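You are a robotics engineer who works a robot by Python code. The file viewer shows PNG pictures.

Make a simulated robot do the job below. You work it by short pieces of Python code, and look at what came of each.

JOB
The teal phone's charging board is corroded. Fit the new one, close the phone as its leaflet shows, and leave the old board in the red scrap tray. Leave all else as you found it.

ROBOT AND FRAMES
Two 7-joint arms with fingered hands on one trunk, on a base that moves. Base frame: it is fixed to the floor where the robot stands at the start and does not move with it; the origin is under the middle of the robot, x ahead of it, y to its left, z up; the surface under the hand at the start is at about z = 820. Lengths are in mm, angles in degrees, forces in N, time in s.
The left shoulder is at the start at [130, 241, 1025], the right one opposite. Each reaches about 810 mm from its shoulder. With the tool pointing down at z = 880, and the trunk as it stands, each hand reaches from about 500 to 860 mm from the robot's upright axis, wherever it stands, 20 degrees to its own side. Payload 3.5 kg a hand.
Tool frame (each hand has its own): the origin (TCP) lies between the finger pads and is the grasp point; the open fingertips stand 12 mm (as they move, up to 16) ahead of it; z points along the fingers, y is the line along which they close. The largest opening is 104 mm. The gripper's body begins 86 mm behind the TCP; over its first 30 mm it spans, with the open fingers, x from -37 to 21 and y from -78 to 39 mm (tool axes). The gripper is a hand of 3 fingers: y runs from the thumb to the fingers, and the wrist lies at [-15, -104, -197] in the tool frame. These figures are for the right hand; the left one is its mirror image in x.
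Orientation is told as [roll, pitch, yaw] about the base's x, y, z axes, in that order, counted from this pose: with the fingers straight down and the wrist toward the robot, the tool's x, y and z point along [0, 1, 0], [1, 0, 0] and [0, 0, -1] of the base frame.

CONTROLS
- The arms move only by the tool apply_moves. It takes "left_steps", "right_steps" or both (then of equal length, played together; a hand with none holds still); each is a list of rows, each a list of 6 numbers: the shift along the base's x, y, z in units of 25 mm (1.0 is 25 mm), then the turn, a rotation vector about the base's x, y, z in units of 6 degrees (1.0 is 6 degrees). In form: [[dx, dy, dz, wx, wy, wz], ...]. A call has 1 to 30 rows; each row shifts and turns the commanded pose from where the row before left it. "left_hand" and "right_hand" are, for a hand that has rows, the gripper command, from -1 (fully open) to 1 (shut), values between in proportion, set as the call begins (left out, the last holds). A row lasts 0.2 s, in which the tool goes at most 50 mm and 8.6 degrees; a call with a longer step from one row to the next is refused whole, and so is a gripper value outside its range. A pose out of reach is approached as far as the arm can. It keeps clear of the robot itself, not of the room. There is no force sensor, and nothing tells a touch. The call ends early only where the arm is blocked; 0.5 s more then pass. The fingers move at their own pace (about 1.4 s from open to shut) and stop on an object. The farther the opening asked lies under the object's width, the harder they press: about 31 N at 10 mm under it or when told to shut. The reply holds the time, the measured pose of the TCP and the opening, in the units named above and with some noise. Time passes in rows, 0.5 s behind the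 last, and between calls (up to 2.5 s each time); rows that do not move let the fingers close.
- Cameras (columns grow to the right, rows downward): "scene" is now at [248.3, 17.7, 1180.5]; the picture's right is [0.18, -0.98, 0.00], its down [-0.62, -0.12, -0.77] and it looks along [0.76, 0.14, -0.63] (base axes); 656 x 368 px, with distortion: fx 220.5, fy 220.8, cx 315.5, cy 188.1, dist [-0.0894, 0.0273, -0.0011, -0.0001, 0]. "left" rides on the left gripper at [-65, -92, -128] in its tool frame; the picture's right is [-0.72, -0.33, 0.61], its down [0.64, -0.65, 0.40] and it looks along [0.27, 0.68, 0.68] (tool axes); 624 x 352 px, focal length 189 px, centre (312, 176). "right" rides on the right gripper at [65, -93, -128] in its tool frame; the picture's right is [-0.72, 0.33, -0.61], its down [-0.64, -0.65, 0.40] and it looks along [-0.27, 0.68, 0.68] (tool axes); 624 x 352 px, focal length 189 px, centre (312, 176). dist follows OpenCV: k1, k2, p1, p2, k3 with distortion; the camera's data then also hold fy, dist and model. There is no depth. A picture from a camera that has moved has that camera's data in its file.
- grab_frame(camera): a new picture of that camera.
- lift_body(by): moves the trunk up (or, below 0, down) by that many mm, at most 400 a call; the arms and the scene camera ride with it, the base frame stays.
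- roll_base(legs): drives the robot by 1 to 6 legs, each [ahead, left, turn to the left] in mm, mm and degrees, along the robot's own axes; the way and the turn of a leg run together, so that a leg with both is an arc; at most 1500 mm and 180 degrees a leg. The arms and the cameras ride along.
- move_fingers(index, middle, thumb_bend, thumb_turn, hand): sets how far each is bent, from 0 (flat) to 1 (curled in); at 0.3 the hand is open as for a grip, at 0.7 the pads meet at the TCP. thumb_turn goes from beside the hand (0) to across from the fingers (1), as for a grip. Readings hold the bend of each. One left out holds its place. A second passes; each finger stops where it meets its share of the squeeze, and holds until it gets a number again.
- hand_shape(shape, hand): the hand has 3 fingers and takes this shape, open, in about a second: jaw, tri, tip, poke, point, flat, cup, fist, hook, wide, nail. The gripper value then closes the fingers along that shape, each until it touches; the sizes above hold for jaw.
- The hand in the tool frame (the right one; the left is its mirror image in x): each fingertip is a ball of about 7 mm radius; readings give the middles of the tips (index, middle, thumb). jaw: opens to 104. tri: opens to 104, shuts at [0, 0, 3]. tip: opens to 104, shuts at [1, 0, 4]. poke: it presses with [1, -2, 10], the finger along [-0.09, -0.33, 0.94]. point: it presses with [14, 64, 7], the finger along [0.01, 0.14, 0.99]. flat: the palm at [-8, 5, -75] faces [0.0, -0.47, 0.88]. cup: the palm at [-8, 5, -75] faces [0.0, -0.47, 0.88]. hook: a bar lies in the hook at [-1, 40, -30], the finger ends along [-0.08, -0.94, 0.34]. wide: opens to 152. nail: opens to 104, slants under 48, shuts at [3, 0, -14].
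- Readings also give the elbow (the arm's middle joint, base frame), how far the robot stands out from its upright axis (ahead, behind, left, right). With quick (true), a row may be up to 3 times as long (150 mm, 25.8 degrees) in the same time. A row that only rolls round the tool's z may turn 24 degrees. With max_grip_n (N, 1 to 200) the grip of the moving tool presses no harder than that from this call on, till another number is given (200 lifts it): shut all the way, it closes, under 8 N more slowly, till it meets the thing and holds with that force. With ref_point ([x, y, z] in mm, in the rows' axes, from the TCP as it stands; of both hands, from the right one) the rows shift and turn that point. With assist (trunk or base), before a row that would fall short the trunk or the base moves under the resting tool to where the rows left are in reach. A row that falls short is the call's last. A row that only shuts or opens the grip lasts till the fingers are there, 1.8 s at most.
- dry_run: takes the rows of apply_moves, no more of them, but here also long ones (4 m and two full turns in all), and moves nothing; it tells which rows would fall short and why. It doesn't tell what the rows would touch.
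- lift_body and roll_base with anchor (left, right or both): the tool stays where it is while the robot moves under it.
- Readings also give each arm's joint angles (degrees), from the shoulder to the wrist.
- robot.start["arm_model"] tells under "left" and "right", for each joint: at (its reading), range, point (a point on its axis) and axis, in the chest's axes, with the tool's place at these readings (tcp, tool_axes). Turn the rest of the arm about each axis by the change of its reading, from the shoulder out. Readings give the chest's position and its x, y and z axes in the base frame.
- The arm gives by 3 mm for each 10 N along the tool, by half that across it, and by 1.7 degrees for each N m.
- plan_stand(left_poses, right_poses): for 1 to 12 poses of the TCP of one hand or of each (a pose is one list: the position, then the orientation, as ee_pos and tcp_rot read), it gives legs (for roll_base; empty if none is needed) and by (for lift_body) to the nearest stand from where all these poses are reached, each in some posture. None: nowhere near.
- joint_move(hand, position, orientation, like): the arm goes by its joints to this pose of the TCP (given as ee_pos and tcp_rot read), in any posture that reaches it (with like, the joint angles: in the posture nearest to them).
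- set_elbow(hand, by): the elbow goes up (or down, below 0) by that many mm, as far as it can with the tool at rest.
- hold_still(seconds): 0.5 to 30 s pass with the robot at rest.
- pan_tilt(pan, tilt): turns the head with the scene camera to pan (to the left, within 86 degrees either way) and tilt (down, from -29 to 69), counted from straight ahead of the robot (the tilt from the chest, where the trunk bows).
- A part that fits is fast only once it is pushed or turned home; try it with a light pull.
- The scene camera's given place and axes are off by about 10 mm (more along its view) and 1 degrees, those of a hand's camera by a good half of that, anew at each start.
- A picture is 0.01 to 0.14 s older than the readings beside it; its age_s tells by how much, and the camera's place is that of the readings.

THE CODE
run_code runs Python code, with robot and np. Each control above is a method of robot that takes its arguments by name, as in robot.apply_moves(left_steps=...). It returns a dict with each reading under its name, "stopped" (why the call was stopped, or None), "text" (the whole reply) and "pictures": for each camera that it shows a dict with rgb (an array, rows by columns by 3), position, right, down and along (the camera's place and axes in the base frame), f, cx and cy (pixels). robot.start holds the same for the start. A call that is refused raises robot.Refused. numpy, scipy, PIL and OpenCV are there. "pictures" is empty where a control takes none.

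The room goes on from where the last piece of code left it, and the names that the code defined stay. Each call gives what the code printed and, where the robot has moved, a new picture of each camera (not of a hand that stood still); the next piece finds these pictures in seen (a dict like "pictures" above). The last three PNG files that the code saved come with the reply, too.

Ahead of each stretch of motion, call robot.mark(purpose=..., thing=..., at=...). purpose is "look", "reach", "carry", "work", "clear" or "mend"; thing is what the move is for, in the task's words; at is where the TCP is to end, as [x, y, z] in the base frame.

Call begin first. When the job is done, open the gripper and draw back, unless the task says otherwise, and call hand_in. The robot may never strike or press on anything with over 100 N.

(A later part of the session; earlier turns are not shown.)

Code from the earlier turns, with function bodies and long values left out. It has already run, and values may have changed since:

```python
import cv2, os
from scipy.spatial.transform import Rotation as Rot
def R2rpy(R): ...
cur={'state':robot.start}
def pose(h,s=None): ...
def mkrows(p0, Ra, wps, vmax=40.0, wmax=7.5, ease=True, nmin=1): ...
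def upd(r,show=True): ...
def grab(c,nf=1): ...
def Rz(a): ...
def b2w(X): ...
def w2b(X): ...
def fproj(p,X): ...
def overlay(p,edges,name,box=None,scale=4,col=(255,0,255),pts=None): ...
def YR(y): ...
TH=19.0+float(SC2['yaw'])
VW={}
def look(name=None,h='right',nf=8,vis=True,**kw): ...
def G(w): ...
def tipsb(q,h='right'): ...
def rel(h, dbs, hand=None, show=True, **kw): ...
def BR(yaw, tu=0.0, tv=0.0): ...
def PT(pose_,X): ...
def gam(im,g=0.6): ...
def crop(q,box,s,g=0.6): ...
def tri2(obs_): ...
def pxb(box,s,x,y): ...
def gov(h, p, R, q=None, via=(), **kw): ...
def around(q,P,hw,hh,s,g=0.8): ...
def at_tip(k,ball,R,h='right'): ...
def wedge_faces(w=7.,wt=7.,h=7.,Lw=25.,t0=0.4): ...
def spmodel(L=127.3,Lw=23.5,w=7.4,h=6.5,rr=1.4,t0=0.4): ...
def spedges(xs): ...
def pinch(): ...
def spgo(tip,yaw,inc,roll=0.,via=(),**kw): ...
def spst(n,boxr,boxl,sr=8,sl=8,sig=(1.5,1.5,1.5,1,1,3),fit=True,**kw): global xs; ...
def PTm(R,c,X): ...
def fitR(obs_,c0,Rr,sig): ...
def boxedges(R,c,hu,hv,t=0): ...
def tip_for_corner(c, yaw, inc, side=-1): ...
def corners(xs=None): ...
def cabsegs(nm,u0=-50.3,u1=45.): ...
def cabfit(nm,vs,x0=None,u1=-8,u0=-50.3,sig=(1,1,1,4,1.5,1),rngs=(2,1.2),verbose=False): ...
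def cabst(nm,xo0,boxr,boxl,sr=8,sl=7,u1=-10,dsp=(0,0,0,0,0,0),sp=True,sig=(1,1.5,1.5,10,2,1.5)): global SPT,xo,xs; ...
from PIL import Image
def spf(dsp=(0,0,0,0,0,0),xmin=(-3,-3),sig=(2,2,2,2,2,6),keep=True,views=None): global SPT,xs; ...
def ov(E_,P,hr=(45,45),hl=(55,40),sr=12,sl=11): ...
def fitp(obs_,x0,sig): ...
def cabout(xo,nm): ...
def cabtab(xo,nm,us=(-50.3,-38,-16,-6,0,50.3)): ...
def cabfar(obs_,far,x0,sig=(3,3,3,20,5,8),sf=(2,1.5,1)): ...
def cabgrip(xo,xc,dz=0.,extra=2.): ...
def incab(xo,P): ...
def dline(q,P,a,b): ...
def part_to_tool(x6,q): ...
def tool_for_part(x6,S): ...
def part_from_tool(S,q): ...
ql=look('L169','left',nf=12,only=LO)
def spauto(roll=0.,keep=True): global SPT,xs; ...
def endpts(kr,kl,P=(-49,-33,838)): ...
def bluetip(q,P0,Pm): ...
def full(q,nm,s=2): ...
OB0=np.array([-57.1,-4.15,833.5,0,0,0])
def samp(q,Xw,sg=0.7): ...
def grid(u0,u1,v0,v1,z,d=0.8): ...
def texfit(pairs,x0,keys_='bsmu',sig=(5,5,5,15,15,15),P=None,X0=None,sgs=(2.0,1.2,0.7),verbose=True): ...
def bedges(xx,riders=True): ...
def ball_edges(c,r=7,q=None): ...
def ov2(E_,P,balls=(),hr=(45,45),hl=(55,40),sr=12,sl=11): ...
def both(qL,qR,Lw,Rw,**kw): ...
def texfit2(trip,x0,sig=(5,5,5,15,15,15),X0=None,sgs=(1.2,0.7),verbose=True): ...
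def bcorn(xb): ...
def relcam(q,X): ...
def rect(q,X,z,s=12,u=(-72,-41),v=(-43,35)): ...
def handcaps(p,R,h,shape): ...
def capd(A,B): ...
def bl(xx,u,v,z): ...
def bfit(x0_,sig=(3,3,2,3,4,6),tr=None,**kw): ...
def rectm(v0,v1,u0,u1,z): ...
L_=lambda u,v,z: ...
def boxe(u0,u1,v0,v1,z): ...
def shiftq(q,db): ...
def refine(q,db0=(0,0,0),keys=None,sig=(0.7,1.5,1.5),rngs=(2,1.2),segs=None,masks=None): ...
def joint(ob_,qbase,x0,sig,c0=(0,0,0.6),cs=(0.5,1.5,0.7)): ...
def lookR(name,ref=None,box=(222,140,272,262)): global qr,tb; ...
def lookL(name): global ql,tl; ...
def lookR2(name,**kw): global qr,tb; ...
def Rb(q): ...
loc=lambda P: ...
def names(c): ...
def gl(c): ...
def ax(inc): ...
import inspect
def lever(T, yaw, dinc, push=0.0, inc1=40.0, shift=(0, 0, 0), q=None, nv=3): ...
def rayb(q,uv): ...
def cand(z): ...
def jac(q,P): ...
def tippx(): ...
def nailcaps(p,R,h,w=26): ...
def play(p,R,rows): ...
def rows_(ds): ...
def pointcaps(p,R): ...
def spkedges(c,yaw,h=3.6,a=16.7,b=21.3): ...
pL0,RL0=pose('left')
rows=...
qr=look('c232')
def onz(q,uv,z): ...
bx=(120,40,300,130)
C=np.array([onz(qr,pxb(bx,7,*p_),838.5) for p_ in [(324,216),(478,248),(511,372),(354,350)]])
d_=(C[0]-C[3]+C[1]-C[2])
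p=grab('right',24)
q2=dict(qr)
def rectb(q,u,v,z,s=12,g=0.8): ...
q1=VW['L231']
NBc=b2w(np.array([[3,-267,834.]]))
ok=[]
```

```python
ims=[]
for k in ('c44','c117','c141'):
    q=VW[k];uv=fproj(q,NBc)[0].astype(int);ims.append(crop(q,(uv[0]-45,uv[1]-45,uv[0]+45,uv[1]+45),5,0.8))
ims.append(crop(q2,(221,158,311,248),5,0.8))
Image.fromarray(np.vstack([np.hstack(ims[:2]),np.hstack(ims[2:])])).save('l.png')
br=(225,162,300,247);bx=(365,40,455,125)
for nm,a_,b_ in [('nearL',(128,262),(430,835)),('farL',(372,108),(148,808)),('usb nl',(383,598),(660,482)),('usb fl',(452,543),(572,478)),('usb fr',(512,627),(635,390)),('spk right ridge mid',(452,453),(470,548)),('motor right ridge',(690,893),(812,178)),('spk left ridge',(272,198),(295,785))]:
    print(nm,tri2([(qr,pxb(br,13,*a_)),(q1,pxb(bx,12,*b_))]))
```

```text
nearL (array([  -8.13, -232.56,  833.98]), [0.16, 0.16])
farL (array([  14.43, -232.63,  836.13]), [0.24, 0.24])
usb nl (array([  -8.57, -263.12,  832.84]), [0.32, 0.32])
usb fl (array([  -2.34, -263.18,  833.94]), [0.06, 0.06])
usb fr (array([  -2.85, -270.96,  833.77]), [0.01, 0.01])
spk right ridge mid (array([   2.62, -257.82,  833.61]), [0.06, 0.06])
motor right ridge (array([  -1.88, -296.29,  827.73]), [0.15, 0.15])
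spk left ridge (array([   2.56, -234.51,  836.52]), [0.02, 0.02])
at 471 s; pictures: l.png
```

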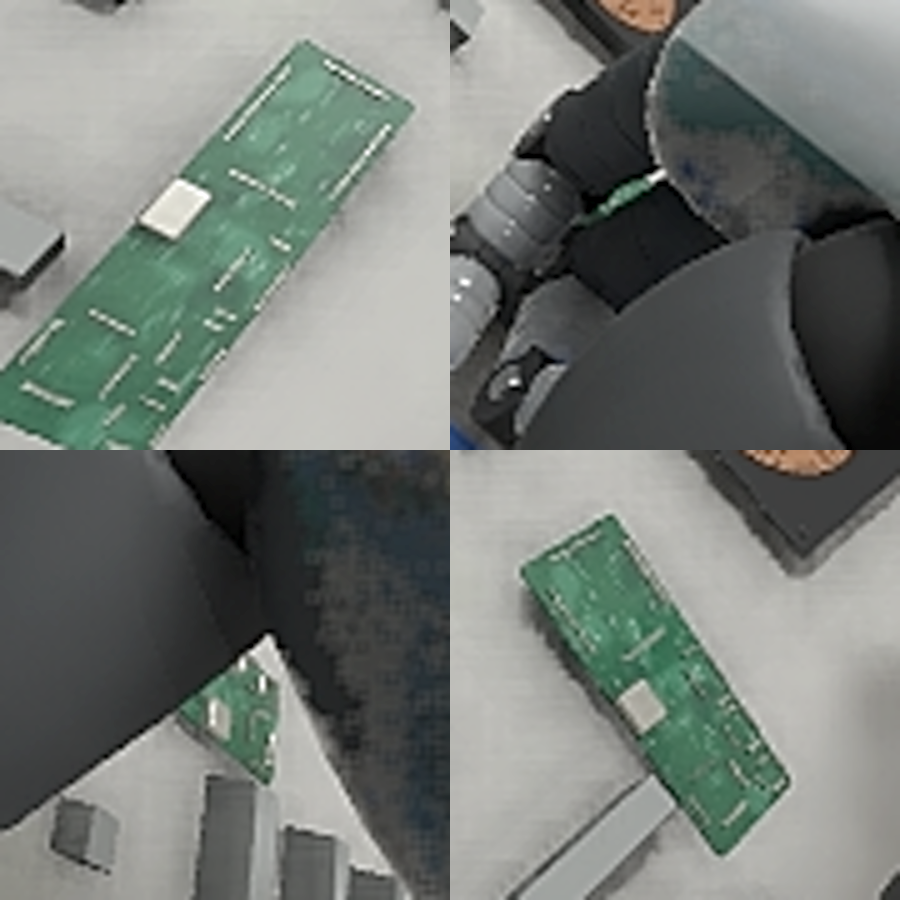

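```python
ob_=[(qr,pxb(br,13,125,263),L_(-68,31,833.5)),(qr,pxb(br,13,372,105),L_(-44.5,31,833.5)),(qr,pxb(br,13,840,808),L_(-44.5,-39.3,833.5)),(qr,pxb(br,13,650,1008),L_(-68,-39.3,833.5)),
 (q1,pxb(bx,12,430,835),L_(-68,31,833.5)),(q1,pxb(bx,12,145,808),L_(-44.5,31,833.5)),(q1,pxb(bx,12,950,130),L_(-68,-39.3,833.5))]
xn=fitp(ob_,[2,-267,830,8,0,0],(5,5,5,10,5,5))
print([bl(xn,*c).round(1).tolist() for c in [(-68,31,833.5),(-44.5,31,833.5),(-44.5,-39.3,833.5),(-68,-39.3,833.5)]])
ims=[]
for q in (VW['c44'],q2):
    uv=fproj(q,NBc)[0].astype(int);ims.append(gam(overlay(q,bedges(xn),None,(uv[0]-55,uv[1]-55,uv[0]+55,uv[1]+55),6),0.8))
Image.fromarray(np.hstack(ims)).save('l.png')
def rectL(q,X,z,s=14,u=(-72,-41),v=(-43,35),g=0.8):
    U,V=np.meshgrid(np.arange(u[1],u[0],-1/s),np.arange(v[1],v[0],-1/s),indexing='ij');P=np.stack([U.ravel(),V.ravel(),np.full(U.size,z)],1)-OB0[:3]
    uv=fproj(q,PT(X,P)).astype(np.float32);im=cv2.remap(np.asarray(q['rgb'],np.float32),uv[:,0].reshape(U.shape),uv[:,1].reshape(U.shape),cv2.INTER_LANCZOS4)
    return gam(np.clip(im,0,255).astype(np.uint8),g)
Image.fromarray(np.vstack([rectL(q2,xn,835.0),rectL(VW['c44'],xn,835.0)])).save('r.png')
```

```text
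fit [   2.23 -266.93  830.28    8.49   -2.52   -0.18] res [-0.2 -0.6 -0.3  0.   0.6  0.2  0.8  0.2  0.3 -0.3 -0.5  0.4  0.6  0.6]
[[-8.8, -232.1, 835.0], [14.7, -232.2, 836.0], [14.9, -301.7, 825.6], [-8.5, -301.7, 824.6]]
at 471 s; pictures: l.png, r.png
```

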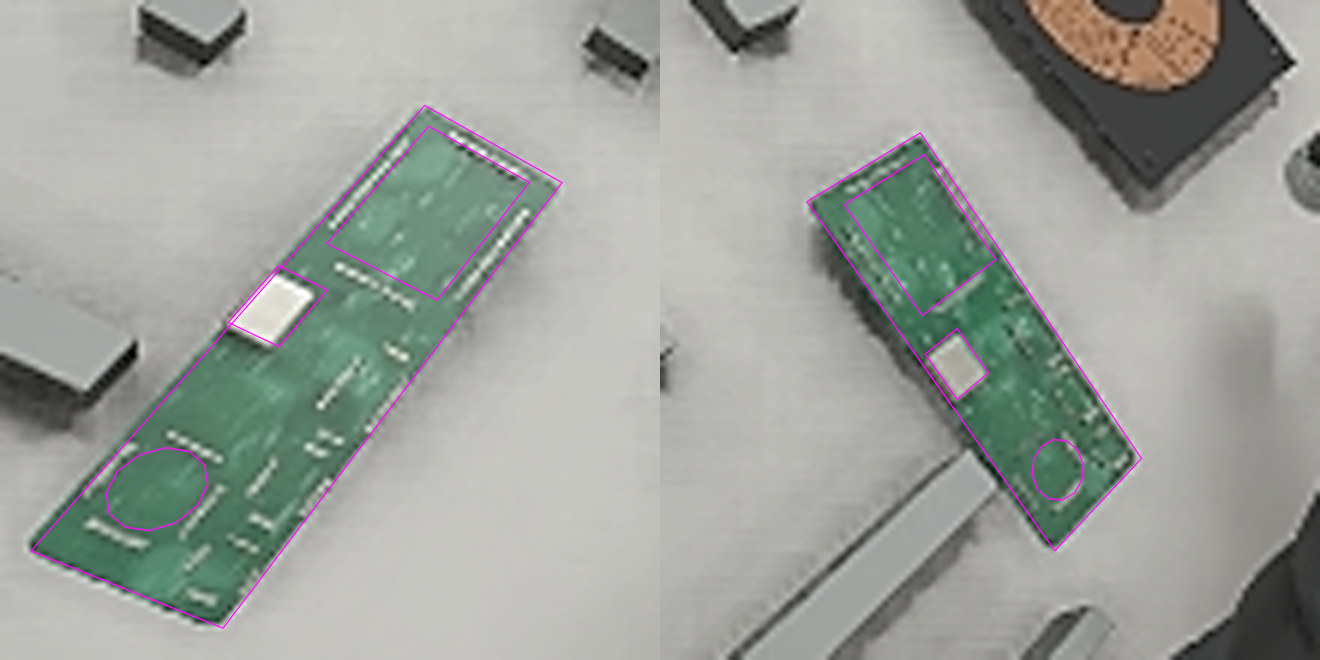

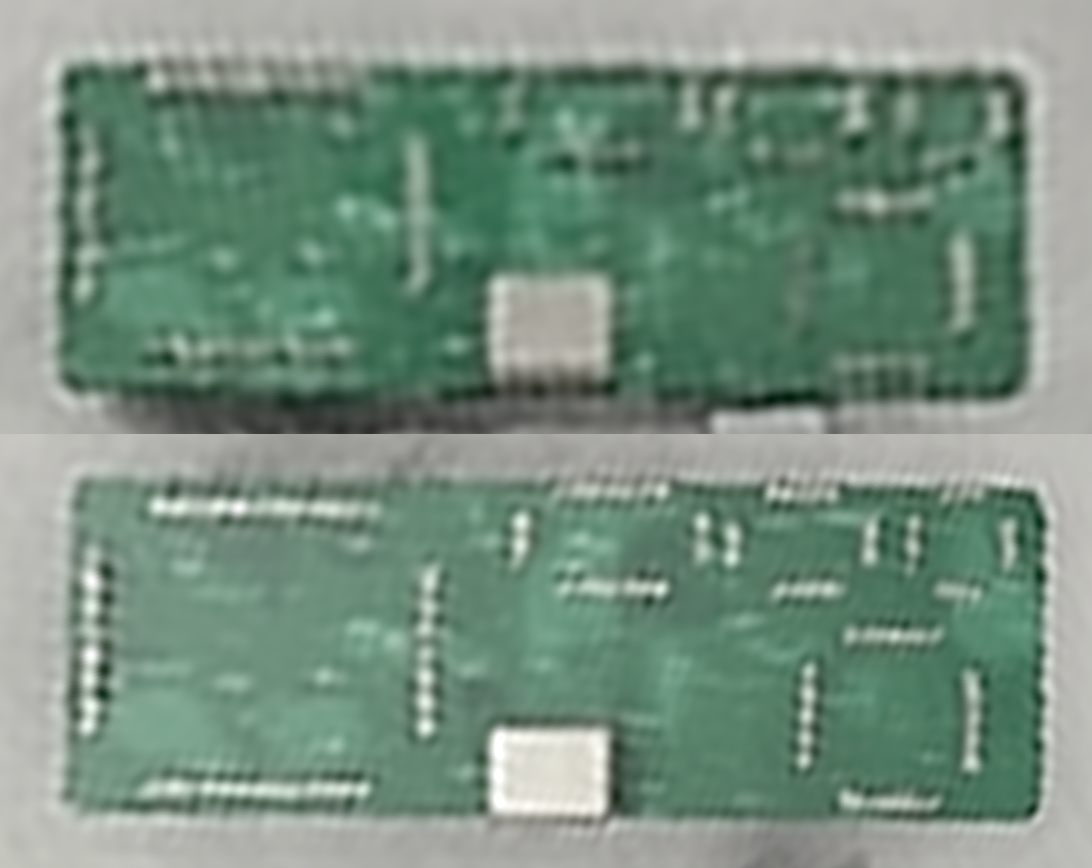

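```python
NSP=np.array([-56.3,16.8]);NMO=np.array([-61.25,-28.2])
SPc=np.array([10.5,-125.4,838.5]);RRs=BR(-22.8)
def nailpose(c,znail,R,h='right'):
    sx=1 if h=='right' else -1
    return b2w(np.array([c[0],c[1],znail]))-R@np.array([2.5*sx,0,-7.1])
pt=nailpose(SPc,842.0,RRs)
r=gov('right',pt,RRs,q=qr,via=[(pt+Rz(TH)@np.array([0,-25,30.]),BR(-18))],vmax=22,wmax=7,hand=G(24),max_grip_n=6,mark=('reach','speaker'))
qr=look('c233');tb=tipsb(qr);print(tb.round(1),cur['state']['right_fingertips'])
_,box=around(qr,SPc,40,40,1);print(box)
Image.fromarray(gam(overlay(qr,spkedges(SPc,-22.8)+ball_edges(tb[0],7,qr)+ball_edges(tb[2],7,qr),None,box,13),0.7)).save('r.png')
```

```text
t 473.4 [  10.45 -127.48  836.1 ] [-0.1, -0.2, -3.4] w 23.3 [[3.0, 16.5, -14.3], [-8.8, -4.4, -48.9], [2.1, -18.6, -16.2]] [0.72, 0.94, 0.5, 1.0]
   lines 119 patches ['blue', 'red', 'dark', 'bLi', 'byel'] ph [ 0.57  0.18 -0.03] sd [0.22 0.08 0.1 ]
look c233 tcp(b) [   9.46 -128.01  836.03] rpy [ -0.09  -0.06 -22.68] | cam [  10.02 -126.42  835.42] | read [  10.45 -127.48  836.1 ] d [ 0.05 -1.67  0.63  0.02  0.   -0.04]
[[  25.8 -131.6  850.3]
 [   2.  -134.3  884.9]
 [  -6.9 -118.9  852.2]] [[3.0, 16.5, -14.3], [-8.8, -4.4, -48.9], [2.1, -18.6, -16.2]]
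(261, 178, 341, 258)
at 473 s; pictures: scene, right, r.png
```

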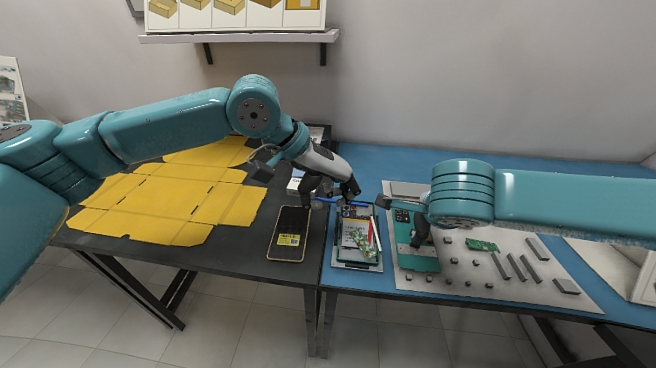

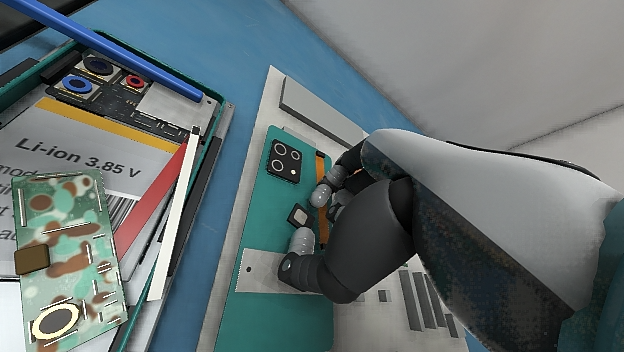

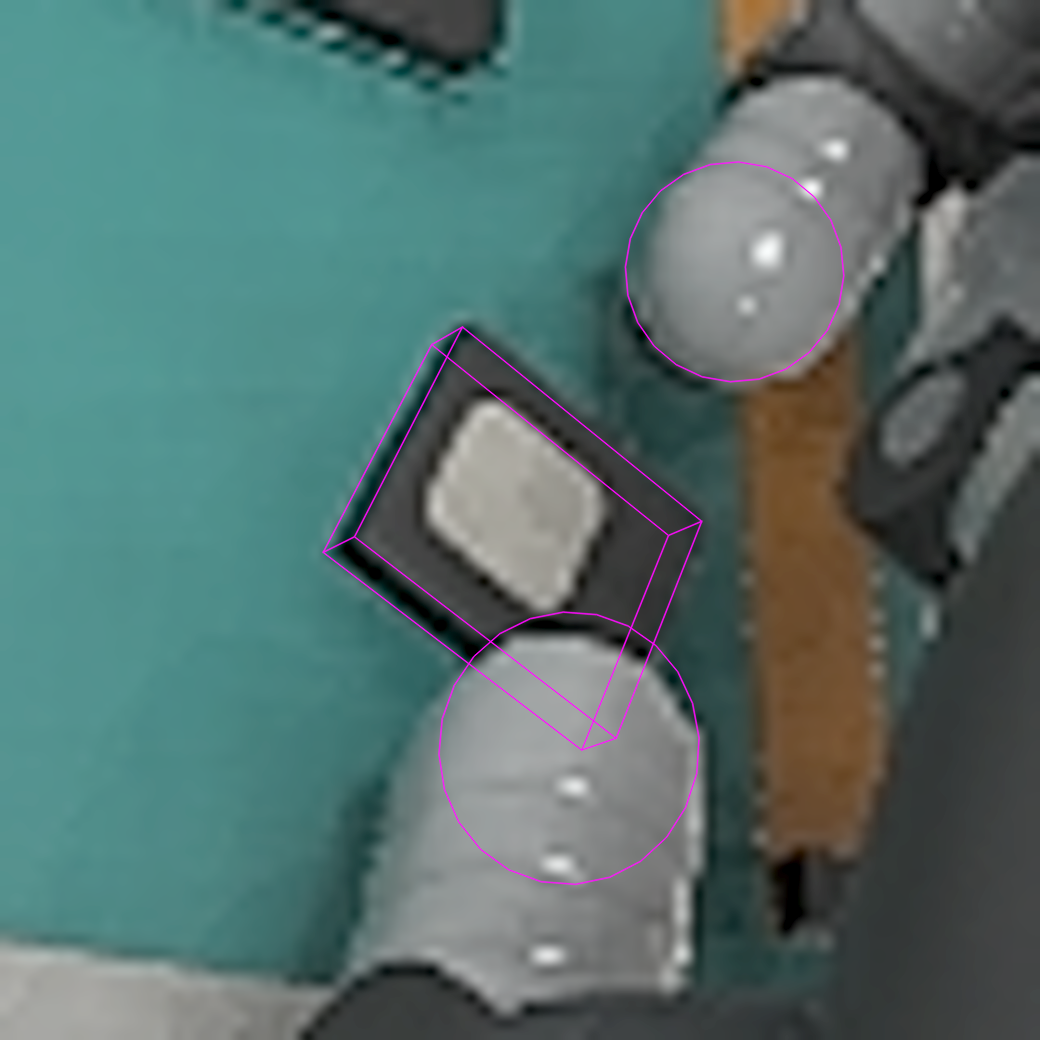

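```python
Rn=Rz(TH)@Rot.from_rotvec(np.radians(2.2)*np.array([-np.sin(np.radians(22.8)),-np.cos(np.radians(22.8)),0])).as_matrix()@Rz(-TH)@qr['Rt']
tt=np.array(cur['state']['right_fingertips']);mt=(tt[0]+tt[2])/2
pt=b2w(np.array([10.5,-125.4,836.7+7.5]))-Rn@mt
print(w2b(pt+Rn@tt[0]),w2b(pt+Rn@tt[2]))
r=gov('right',pt,Rn,q=qr,vmax=3,wmax=3,mark=('reach','speaker'))
qr=look('c234');tb=tipsb(qr);print(tb.round(1))
```

```text
[  26.89 -131.76  843.94] [  -5.89 -119.04  844.46]
t 474.7 [  11.98 -129.17  828.4 ] [0.1, -2.1, -3.4] w 24.0 [[1.8, 19.1, -13.4], [-9.4, -3.7, -47.3], [1.9, -19.8, -15.0]] [0.71, 0.93, 0.5, 1.0]
   lines 115 patches ['blue', 'red', 'dark', 'pcb', 'byel'] ph [ 0.49  0.07 -0.04] sd [0.2  0.07 0.1 ]
look c234 tcp(b) [  10.45 -128.34  829.15] rpy [  0.09  -1.98 -22.6 ] | cam [  11.3  -127.53  829.09] | read [  11.98 -129.17  828.4 ] d [-0.47 -1.12  0.14  0.04  0.02 -0.02]
[[  28.3 -133.9  843.2]
 [   1.9 -135.   876.3]
 [  -7.6 -118.8  843.5]]
at 475 s; pictures: scene, right
```

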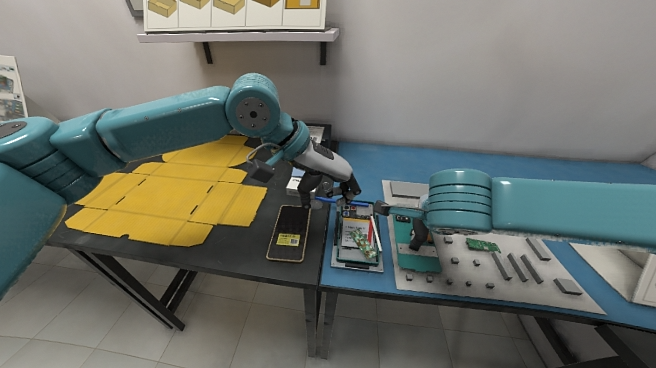

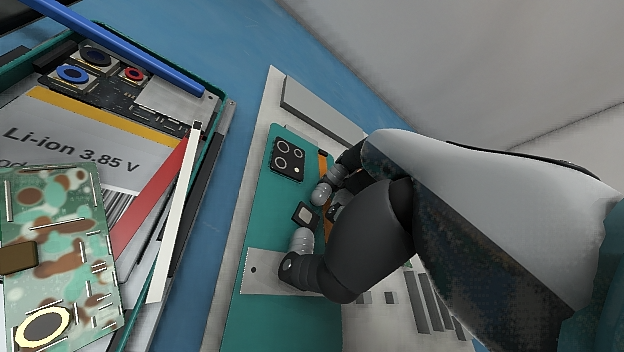

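```python
r=rel('right',[(0,0.3,0.3)],hand=1,max_grip_n=8)
r=rel('right',[(0,0,0)]*2)
qr=look('c235');tb=tipsb(qr);print(tb.round(1))
_,box=around(qr,SPc,40,40,1);print(box)
Image.fromarray(gam(overlay(qr,spkedges(SPc,-22.8)+ball_edges(tb[0],7,qr)+ball_edges(tb[2],7,qr),None,box,13),0.7)).save('r.png')
```

```text
t 476.6 stop None [  11.63 -129.26  828.8 ] [0.0, -2.1, -3.4] w 11.9 [[3.2, 13.1, -12.5], [-8.6, -4.2, -57.2], [3.4, -16.0, -14.4]]
t 477.1 stop None [  11.54 -129.23  828.8 ] [0.0, -2.0, -3.4] w 11.9 [[3.2, 13.1, -12.5], [-8.6, -3.0, -58.3], [3.4, -16.0, -14.4]]
   lines 114 patches ['blue', 'red', 'dark', 'pcb', 'byel'] ph [ 0.4   0.11 -0.04] sd [0.2  0.07 0.11]
look c235 tcp(b) [   9.96 -128.3   829.98] rpy [  0.14  -1.95 -22.64] | cam [  10.9  -127.59  829.36] | read [  11.54 -129.23  828.8 ] d [-0.63 -1.09  0.69  0.06  0.   -0.01]
[[  22.9 -130.2  842.9]
 [   2.  -134.4  888.1]
 [  -4.  -118.8  843.8]]
(266, 176, 346, 256)
at 477 s; pictures: scene, right, r.png
```

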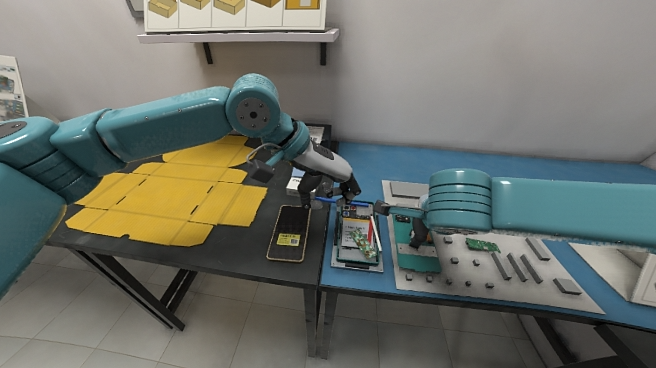

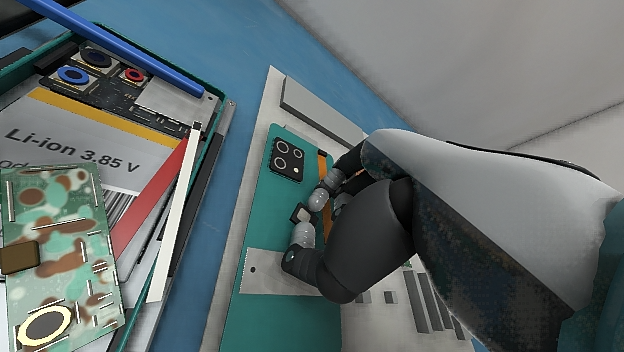

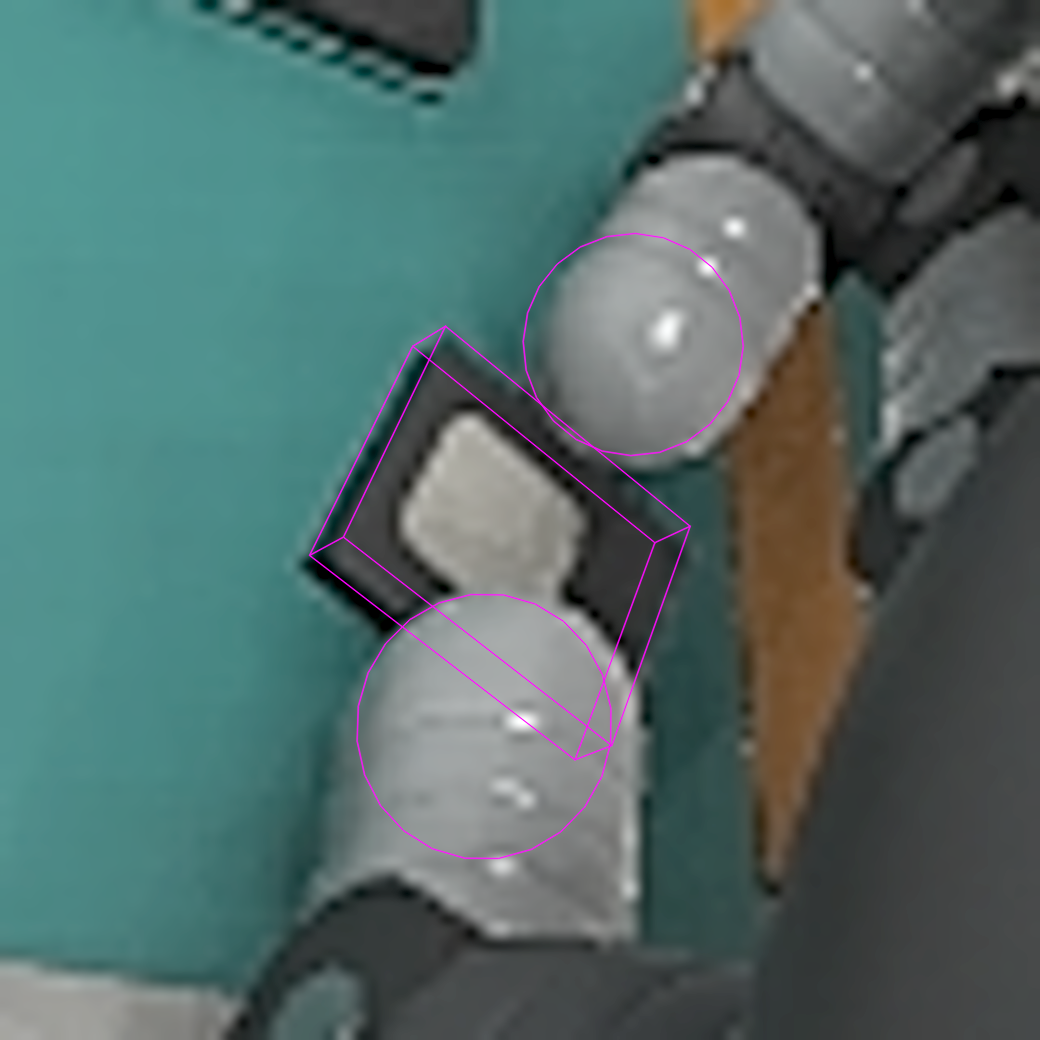

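```python
SPL=lambda a,b,z:np.array([[a*8.55,b*10.8,z]])
bx=(266,176,346,256)
ob_=[(qr,pxb(bx,13,440,340),SPL(1,1,0)),(qr,pxb(bx,13,330,550),SPL(-1,1,0)),(qr,pxb(bx,13,672,537),SPL(1,-1,0)),(qr,pxb(bx,13,300,566),SPL(-1,1,-3.6))]
xsp=fitp(ob_,[9.5,-125.1,838.5,0,0,-22.8],(2,2,0.1,0.5,0.5,4))
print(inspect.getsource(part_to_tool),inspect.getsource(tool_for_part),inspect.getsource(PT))
```

```text
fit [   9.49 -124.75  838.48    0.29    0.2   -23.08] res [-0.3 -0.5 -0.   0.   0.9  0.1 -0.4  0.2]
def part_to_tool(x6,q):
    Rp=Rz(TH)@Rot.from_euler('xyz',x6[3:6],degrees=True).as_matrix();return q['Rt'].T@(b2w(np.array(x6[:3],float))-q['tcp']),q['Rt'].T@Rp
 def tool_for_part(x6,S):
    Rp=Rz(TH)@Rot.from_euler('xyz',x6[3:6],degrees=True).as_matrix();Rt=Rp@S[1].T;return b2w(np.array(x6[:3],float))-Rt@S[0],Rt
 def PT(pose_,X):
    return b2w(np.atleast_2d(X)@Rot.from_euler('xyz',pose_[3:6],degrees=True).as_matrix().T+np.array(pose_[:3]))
at 477 s; pictures: none, as the robot has not moved
```

```python
SS=part_to_tool(xsp,qr)
def onboard(X,u,v,z): return np.array([*bl(X,u,v,z),*X[3:]])
x_t=onboard(xn,*NSP,837.1+4.5);print(x_t.round(1))
pt,Rt_=tool_for_part(x_t,SS);print(w2b(pt),R2rpy(Rz(-TH)@Rt_))
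r=gov('right',pt,Rt_,q=qr,via=[(qr['tcp']+np.array([0,0,22.]),qr['Rt']),(pt+Rz(TH)@np.array([0,10,22.]),Rt_)],vmax=16,wmax=6,max_grip_n=5,mark=('carry','speaker'))
qr=look('c236');tb=tipsb(qr);print(tb.round(1))
def ridges(X,c,a,b,la,lb,z=835.0):
    E_=[]
    for (u0,v0),(u1,v1) in [((c[0]-a,c[1]-lb),(c[0]-a,c[1]+lb)),((c[0]+a,c[1]-lb),(c[0]+a,c[1]+lb)),((c[0]-la,c[1]-b),(c[0]+la,c[1]-b)),((c[0]-la,c[1]+b),(c[0]+la,c[1]+b))]:
        P=PT(X,np.array([[u0,v0,z],[u1,v1,z]])-OB0[:3]);E_.append((P[0],P[1]))
    return E_
def nbedges(X): return bedges(X,False)+ridges(X,NSP,9.9,11.9,6.3,7.8)+ridges(X,NMO,5.9,5.9,3.6,3.6)
def boxE(X,a,b,h):
    P=PT(X,np.array([[sx*a,sy*b,dz] for dz in (0,-h) for sx,sy in ((-1,-1),(1,-1),(1,1),(-1,1))]))
    return [(P[i],P[(i+1)%4]) for i in range(4)]+[(P[4+i],P[4+(i+1)%4]) for i in range(4)]+[(P[i],P[i+4]) for i in range(4)]
xsp=part_from_tool(SS,qr);print(xsp.round(1))
_,box=around(qr,bl(xn,-56,5,835),45,45,1);print(box)
Image.fromarray(gam(overlay(qr,nbedges(xn)+boxE(xsp,8.55,10.8,3.6),None,box,12),0.7)).save('r.png')
```

```text
[   2.6 -247.4  841.4    8.5   -2.5   -0.2]
[   4.84 -249.25  832.65] [ 8.34 -4.71 -0.06]
t 479.7 [   6.37 -249.87  829.3 ] [8.3, -5.4, 19.0] w 11.9 [[3.2, 13.1, -12.5], [-9.2, -3.3, -56.7], [1.3, -16.2, -14.5]] [0.73, 1.0, 0.5, 1.0]
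   lines 90 patches [] ph [0.05 0.35 0.  ] sd [0.09 0.13 0.11]
look c236 tcp(b) [   5.66 -250.28  831.26] rpy [ 8.32 -5.35 -0.42] | cam [   6.77 -250.43  831.57] | read [   6.37 -249.87  829.3 ] d [-1.02 -0.38 -0.24  0.06  0.03  0.02]
[[  17.5 -249.   845.3]
 [  -2.9 -267.5  885.5]
 [ -11.8 -251.   844.2]]
[   3.3 -248.4  840.     8.5   -3.2   -0.5]
(265, 182, 355, 272)
at 480 s; pictures: scene, right, r.png
```

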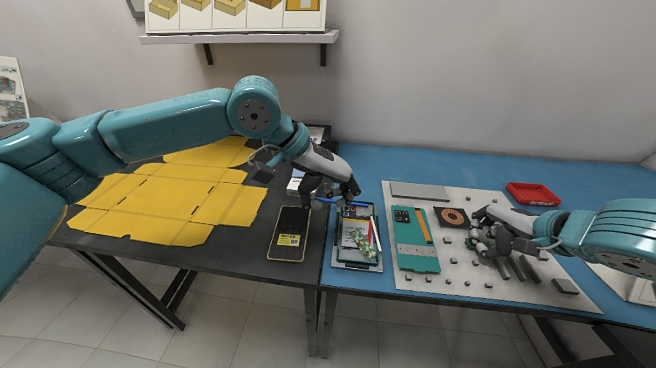

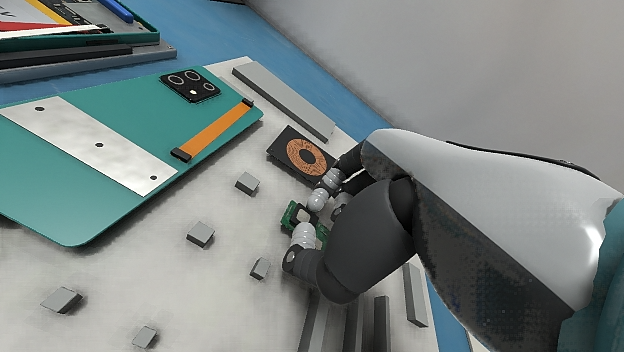

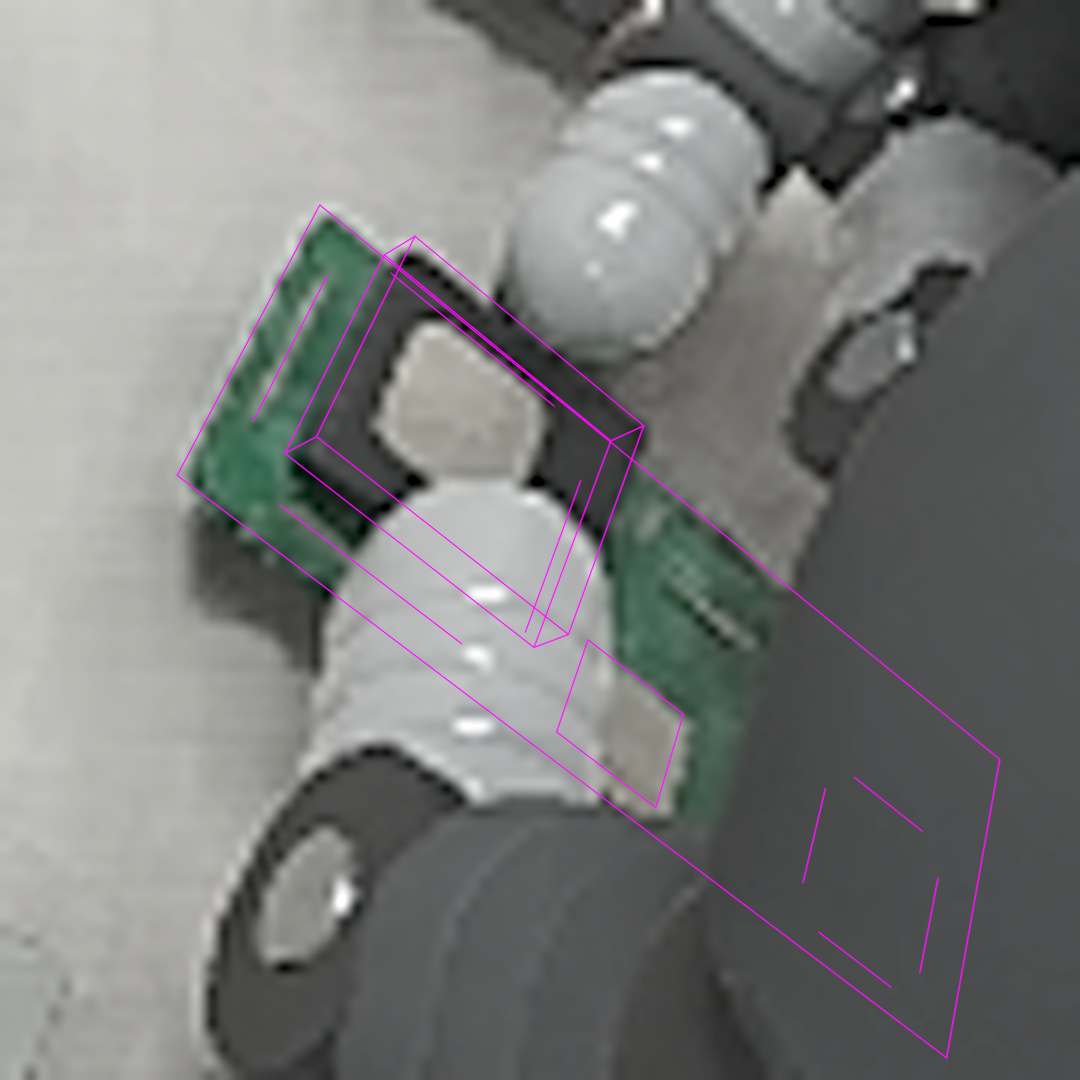

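```python
def locX(X,P): return (Rot.from_euler('xyz',X[3:],degrees=True).as_matrix().T@(np.array(P)-X[:3])+OB0[:3]).round(2)
xsp_c=xsp.copy();xsp_c[:2]+=[-0.66,0.43];print(locX(xn,xsp_c[:3]))
SS=part_to_tool(xsp_c,qr)
x_t=onboard(xn,*NSP,837.1+1.9);x_t[4]=-2.0;pt,Rt_=tool_for_part(x_t,SS);print(w2b(pt)-w2b(qr['tcp']))
r=gov('right',pt,Rt_,q=qr,vmax=2,wmax=2,mark=('carry','speaker'))
qr=look('c237',nf=16);xsp=part_from_tool(SS,qr);print(xsp.round(1),locX(xn,xsp[:3]))
_,box=around(qr,bl(xn,-56,14,835),28,28,1);print(box)
Image.fromarray(np.hstack([gam(overlay(qr,nbedges(xn)+boxE(xsp,8.55,10.8,3.6),None,box,14),0.7),crop(qr,box,14,0.6)])).save('r.png')
```

```text
[-56.28  16.01 840.29]
[-0.12  0.99 -1.22]
t 480.4 [   5.87 -249.49  828.3 ] [8.7, -4.0, 19.4] w 11.9 [[3.2, 13.1, -12.5], [-9.2, -3.3, -56.7], [1.3, -16.2, -14.5]] [0.73, 1.0, 0.5, 1.0]
   lines 94 patches [] ph [0.05 0.35 0.  ] sd [0.09 0.12 0.1 ]
look c237 tcp(b) [   5.05 -248.81  828.73] rpy [ 8.63 -3.83  0.13] | cam [   5.3  -247.14  828.74] | read [   5.87 -249.49  828.3 ] d [ 0.37 -1.57  0.03  0.01  0.02 -0.06]
[   2.3 -246.6  837.5    8.8   -1.6    0. ] [-56.79  17.03 837.68]
(277, 192, 333, 248)
at 481 s; pictures: scene, r.png
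```

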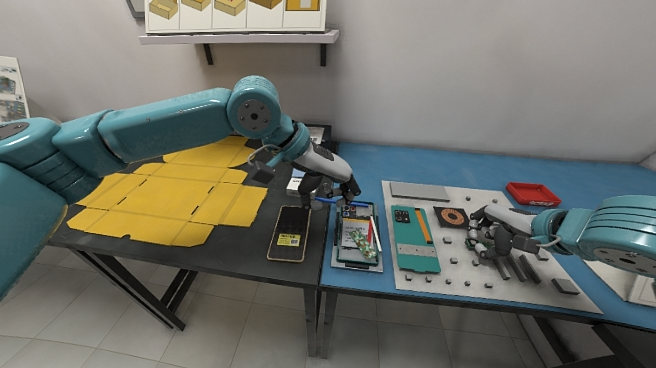

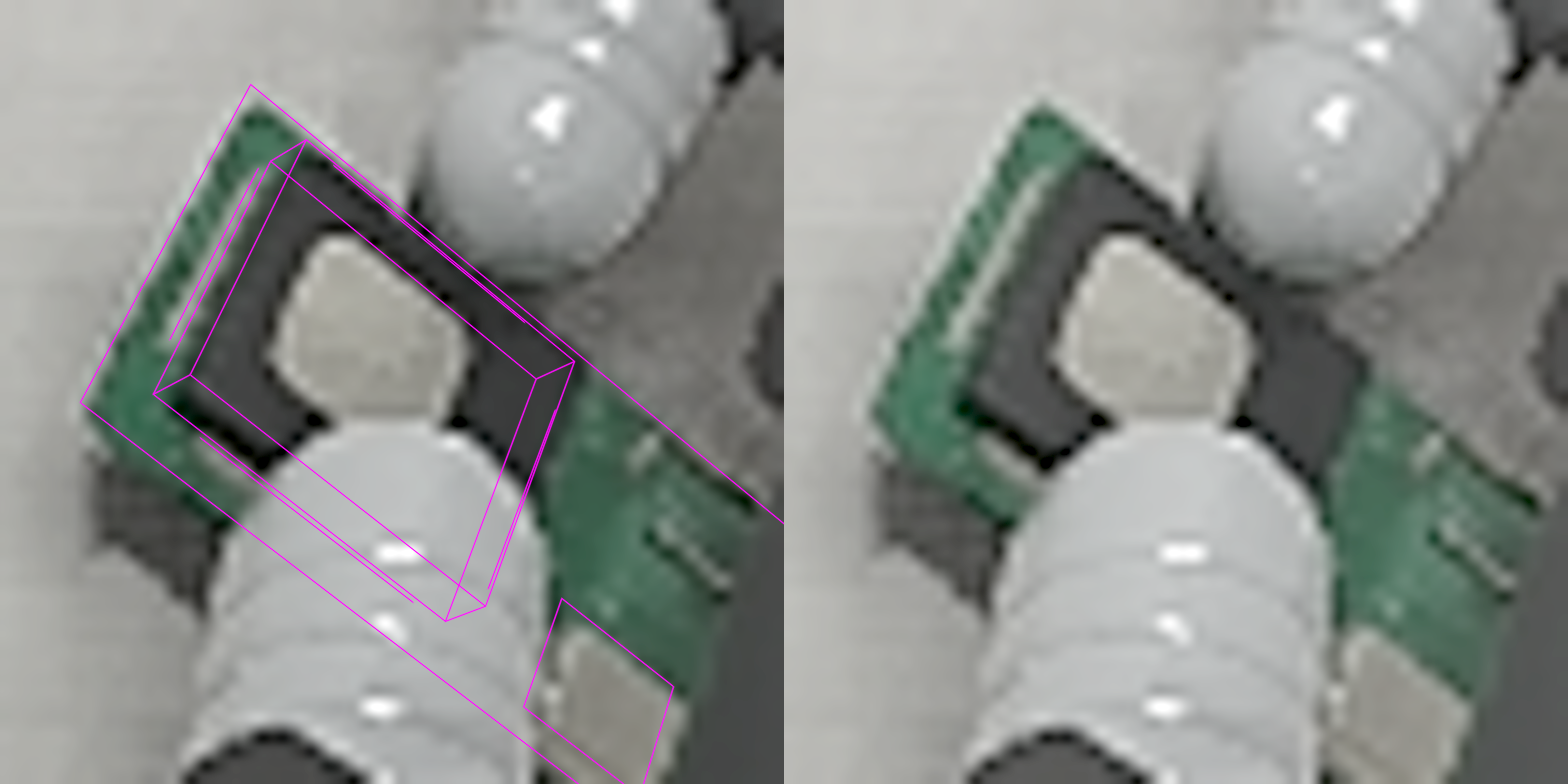

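```python
bx=(365,40,455,125)
print([onz(q1,pxb(bx,12,*p_),823.9).round(1).tolist() for p_ in [(245,878),(330,872),(520,880)]])
nrm=Rot.from_euler('xyz',xn[3:],degrees=True).as_matrix()[:,2]
robot.mark(purpose='carry',thing='speaker',at=[float(x) for x in qr['tcp']-np.array([0,0,1.2])])
rel('right',[tuple(-0.6*nrm+[0.1,0,0])]*2)
rel('right',[(0,0,0)],hand=G(19))
robot.mark(purpose='reach',thing='speaker',at=[float(x) for x in qr['tcp']+np.array([0,0,5.])])
rel('right',[tuple(2*nrm)]*3)
qr=look('c238',nf=16);tb=tipsb(qr);print(tb.round(1))
x_t=onboard(xn,*NSP,837.1)
_,box=around(qr,bl(xn,-56,14,835),28,28,1);print(box)
Image.fromarray(np.hstack([gam(overlay(qr,nbedges(xn)+boxE(x_t,8.55,10.8,3.6),None,box,14),0.7),crop(qr,box,14,0.6)])).save('r.png')
```

```text
[[13.1, -236.0, 823.9], [6.2, -236.9, 823.9], [-8.9, -236.9, 823.9]]
t 481.8 stop None [   5.24 -249.16  825.8 ] [8.7, -4.0, 19.4] w 11.9 [[3.2, 13.1, -12.5], [-9.2, -3.3, -56.7], [1.3, -16.2, -14.5]]
t 483.1 stop None [   5.37 -249.1   826.  ] [8.7, -4.0, 19.4] w 18.9 [[2.8, 17.3, -13.5], [-9.2, -3.9, -47.9], [1.7, -18.0, -14.5]]
t 484.2 stop None [   4.67 -249.28  833.5 ] [8.6, -4.0, 19.4] w 18.9 [[2.8, 17.3, -13.5], [-9.2, -3.9, -47.9], [1.7, -18.0, -14.5]]
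   lines 90 patches [] ph [0.05 0.35 0.  ] sd [0.1  0.14 0.12]
look c238 tcp(b) [   4.57 -249.5   833.73] rpy [ 8.6  -3.81  0.08] | cam [   4.89 -249.03  833.82] | read [   4.67 -249.28  833.5 ] d [-0.12 -0.68 -0.06  0.06  0.01  0.  ]
[[  20.9 -248.7  848.6]
 [  -2.3 -265.8  879.4]
 [ -14.4 -250.   847.1]]
(274, 193, 330, 249)
at 484 s; pictures: scene, right, r.png
```

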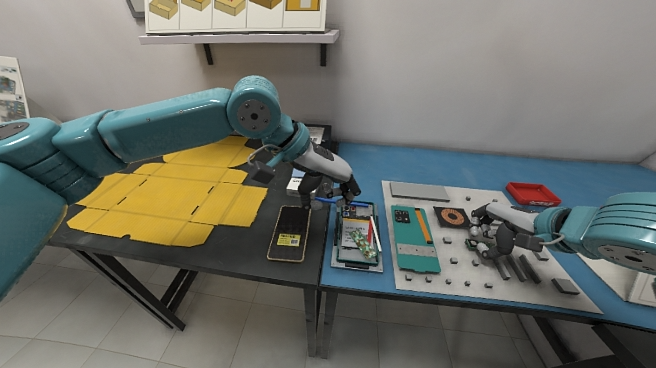

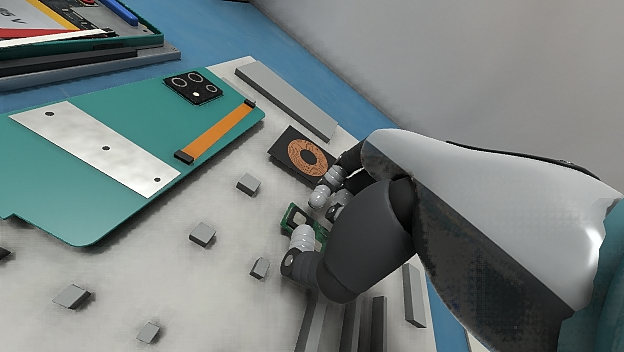

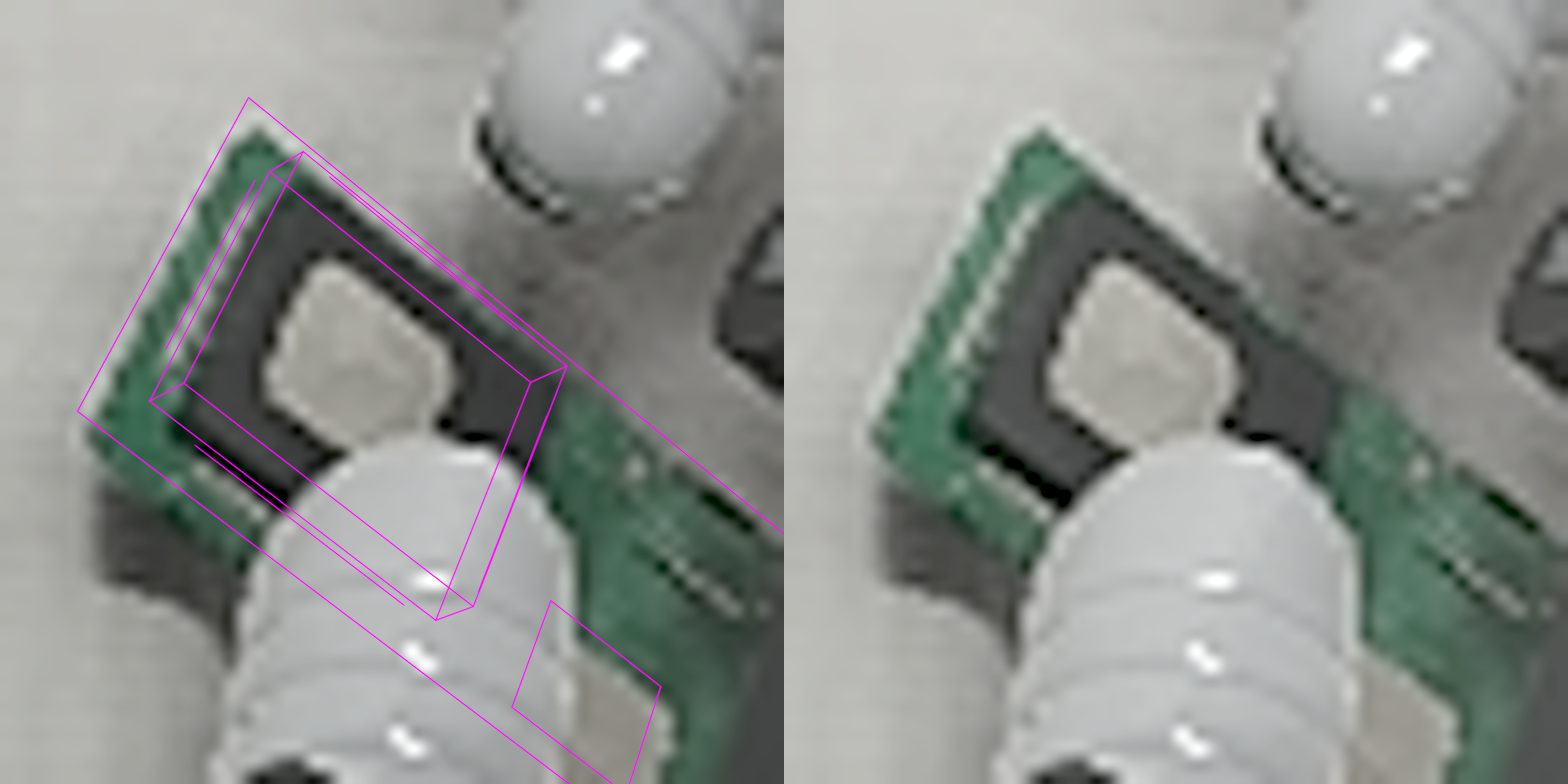

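```python
Image.fromarray(crop(q1,(372,98,412,122),28,0.45)).save('l.png')
# where are the other blocks (top z 833.2) near the board
for nm,p_ in [('a',(260,264)),('b',(201,232)),('c',(249,181)),('d',(70,294)),('e',(148,330))]:
    print(nm,onz(qr,np.array(p_,float),833.2).round(1))
pS=grab('scene',6);Image.fromarray(crop(pS,(380,180,600,310),5,0.8)).save('s.png')
print([ (k,fproj(q,NBc)[0].round().tolist()) for k,q in VW.items() if k[0]=='L' and (NBc[0]-q['position'])@q['along']>0 and 10<fproj(q,NBc)[0][1]<340 and 10<fproj(q,NBc)[0][0]<614 and q['position'][2]<900][:20])
```

```text
a [ -40.6 -234.3  833.2]
b [ -41.8 -193.2  833.2]
c [   8.7 -195.3  833.2]
d [ -86.9 -170.   833.2]
e [ -86.7 -203.6  833.2]
[]
at 484 s; pictures: l.png, s.png
```

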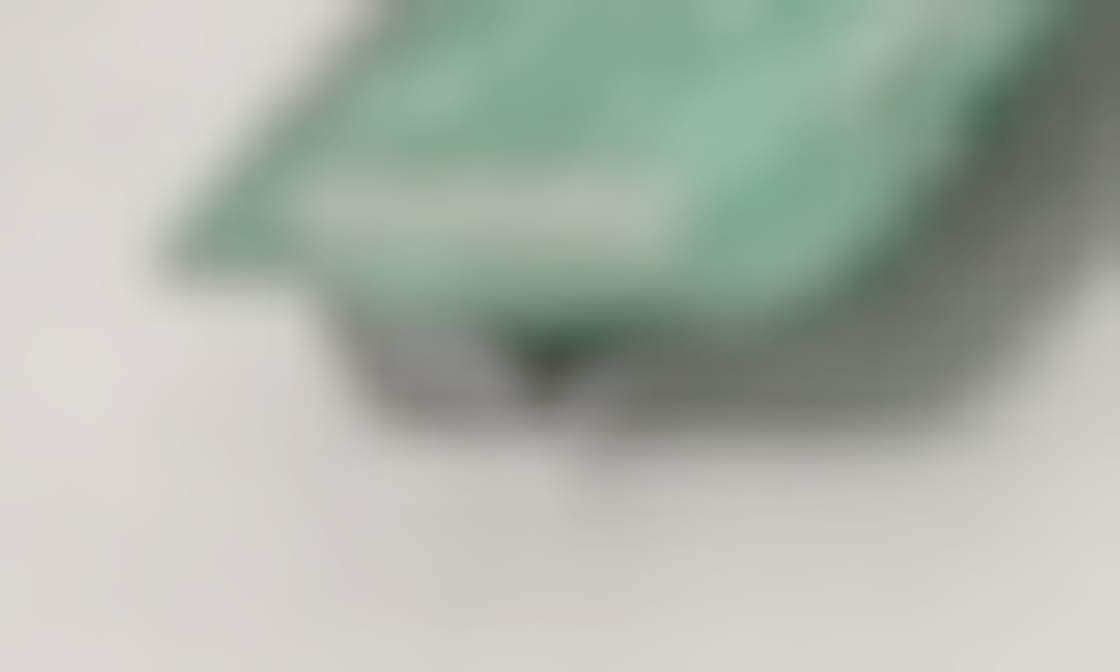

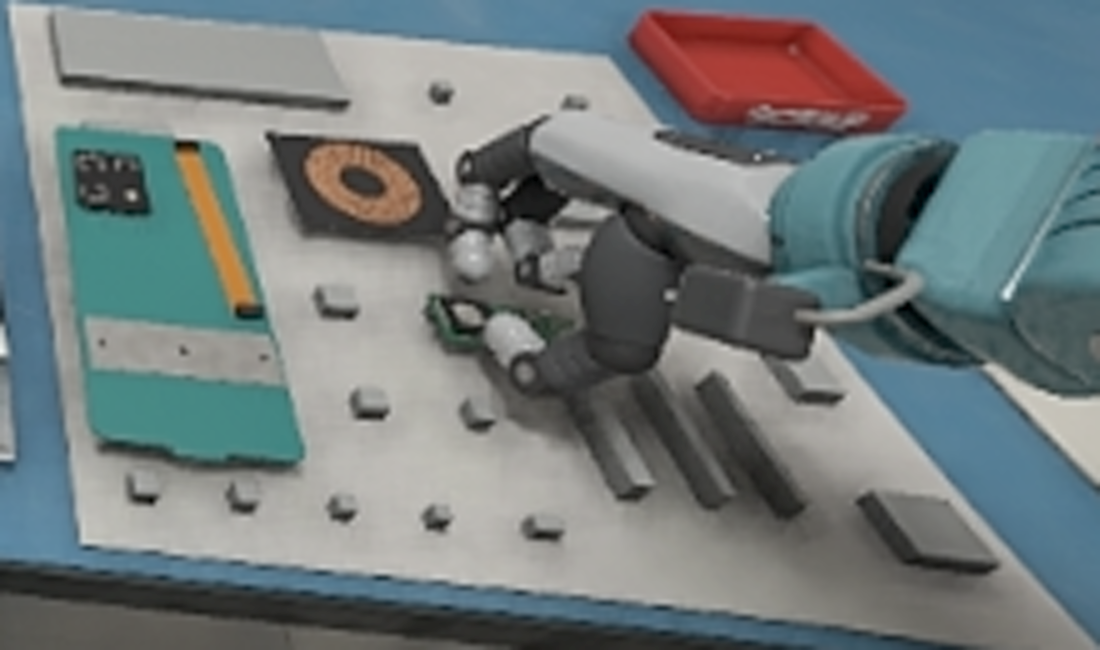

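```python
Rp=Rz(TH)@Rot.from_euler('xyz',[8.5,2.0,0],degrees=True).as_matrix()@Rz(-TH)@BR(0)
print(R2rpy(Rz(-TH)@Rp))
top=bl(xn,-55.0,21.5,837.1)+[-0.5,-0.5,0];print(top)
ph=b2w(top+nrm*2.5)-Rp@np.array([2.8,0,-6.5])
r=gov('right',ph,Rp,q=qr,vmax=2.5,wmax=2.5,hand=G(1),mark=('reach','speaker'))
qr=look('c239',nf=8);tb=tipsb(qr);print(tb.round(1),locX(xn,tb[0]),locX(xn,tb[2]))
_,box=around(qr,bl(xn,-56,14,835),28,28,1);print(box)
Image.fromarray(np.hstack([gam(overlay(qr,nbedges(xn)+boxE(x_t,8.55,10.8,3.6),None,box,14),0.7),crop(qr,box,14,0.6)])).save('r.png')
```

```text
[8.5 2.  0. ]
[   3.58 -242.6   837.71]
t 485.5 [   4.98 -245.05  833.8 ] [8.1, 2.0, 19.4] w 0.0 [[4.3, 4.5, -13.0], [-9.2, -3.9, -47.9], [2.3, -8.7, -14.9]] [0.76, 0.93, 0.5, 1.0]
   lines 103 patches [] ph [0.05 0.35 0.  ] sd [0.1  0.14 0.1 ]
look c239 tcp(b) [   3.83 -245.02  833.92] rpy [8.17 2.06 0.05] | cam [   3.92 -244.69  832.85] | read [   4.98 -245.05  833.8 ] d [ 0.02 -0.32  1.07  0.04 -0.01 -0.08]
[[   8.8 -242.6  847.2]
 [   1.6 -260.9  880.1]
 [  -4.3 -244.9  849.3]] [-49.85  22.39 846.38] [-62.87  20.5  849.33]
(278, 196, 334, 252)
at 485 s; pictures: scene, right, r.png
```

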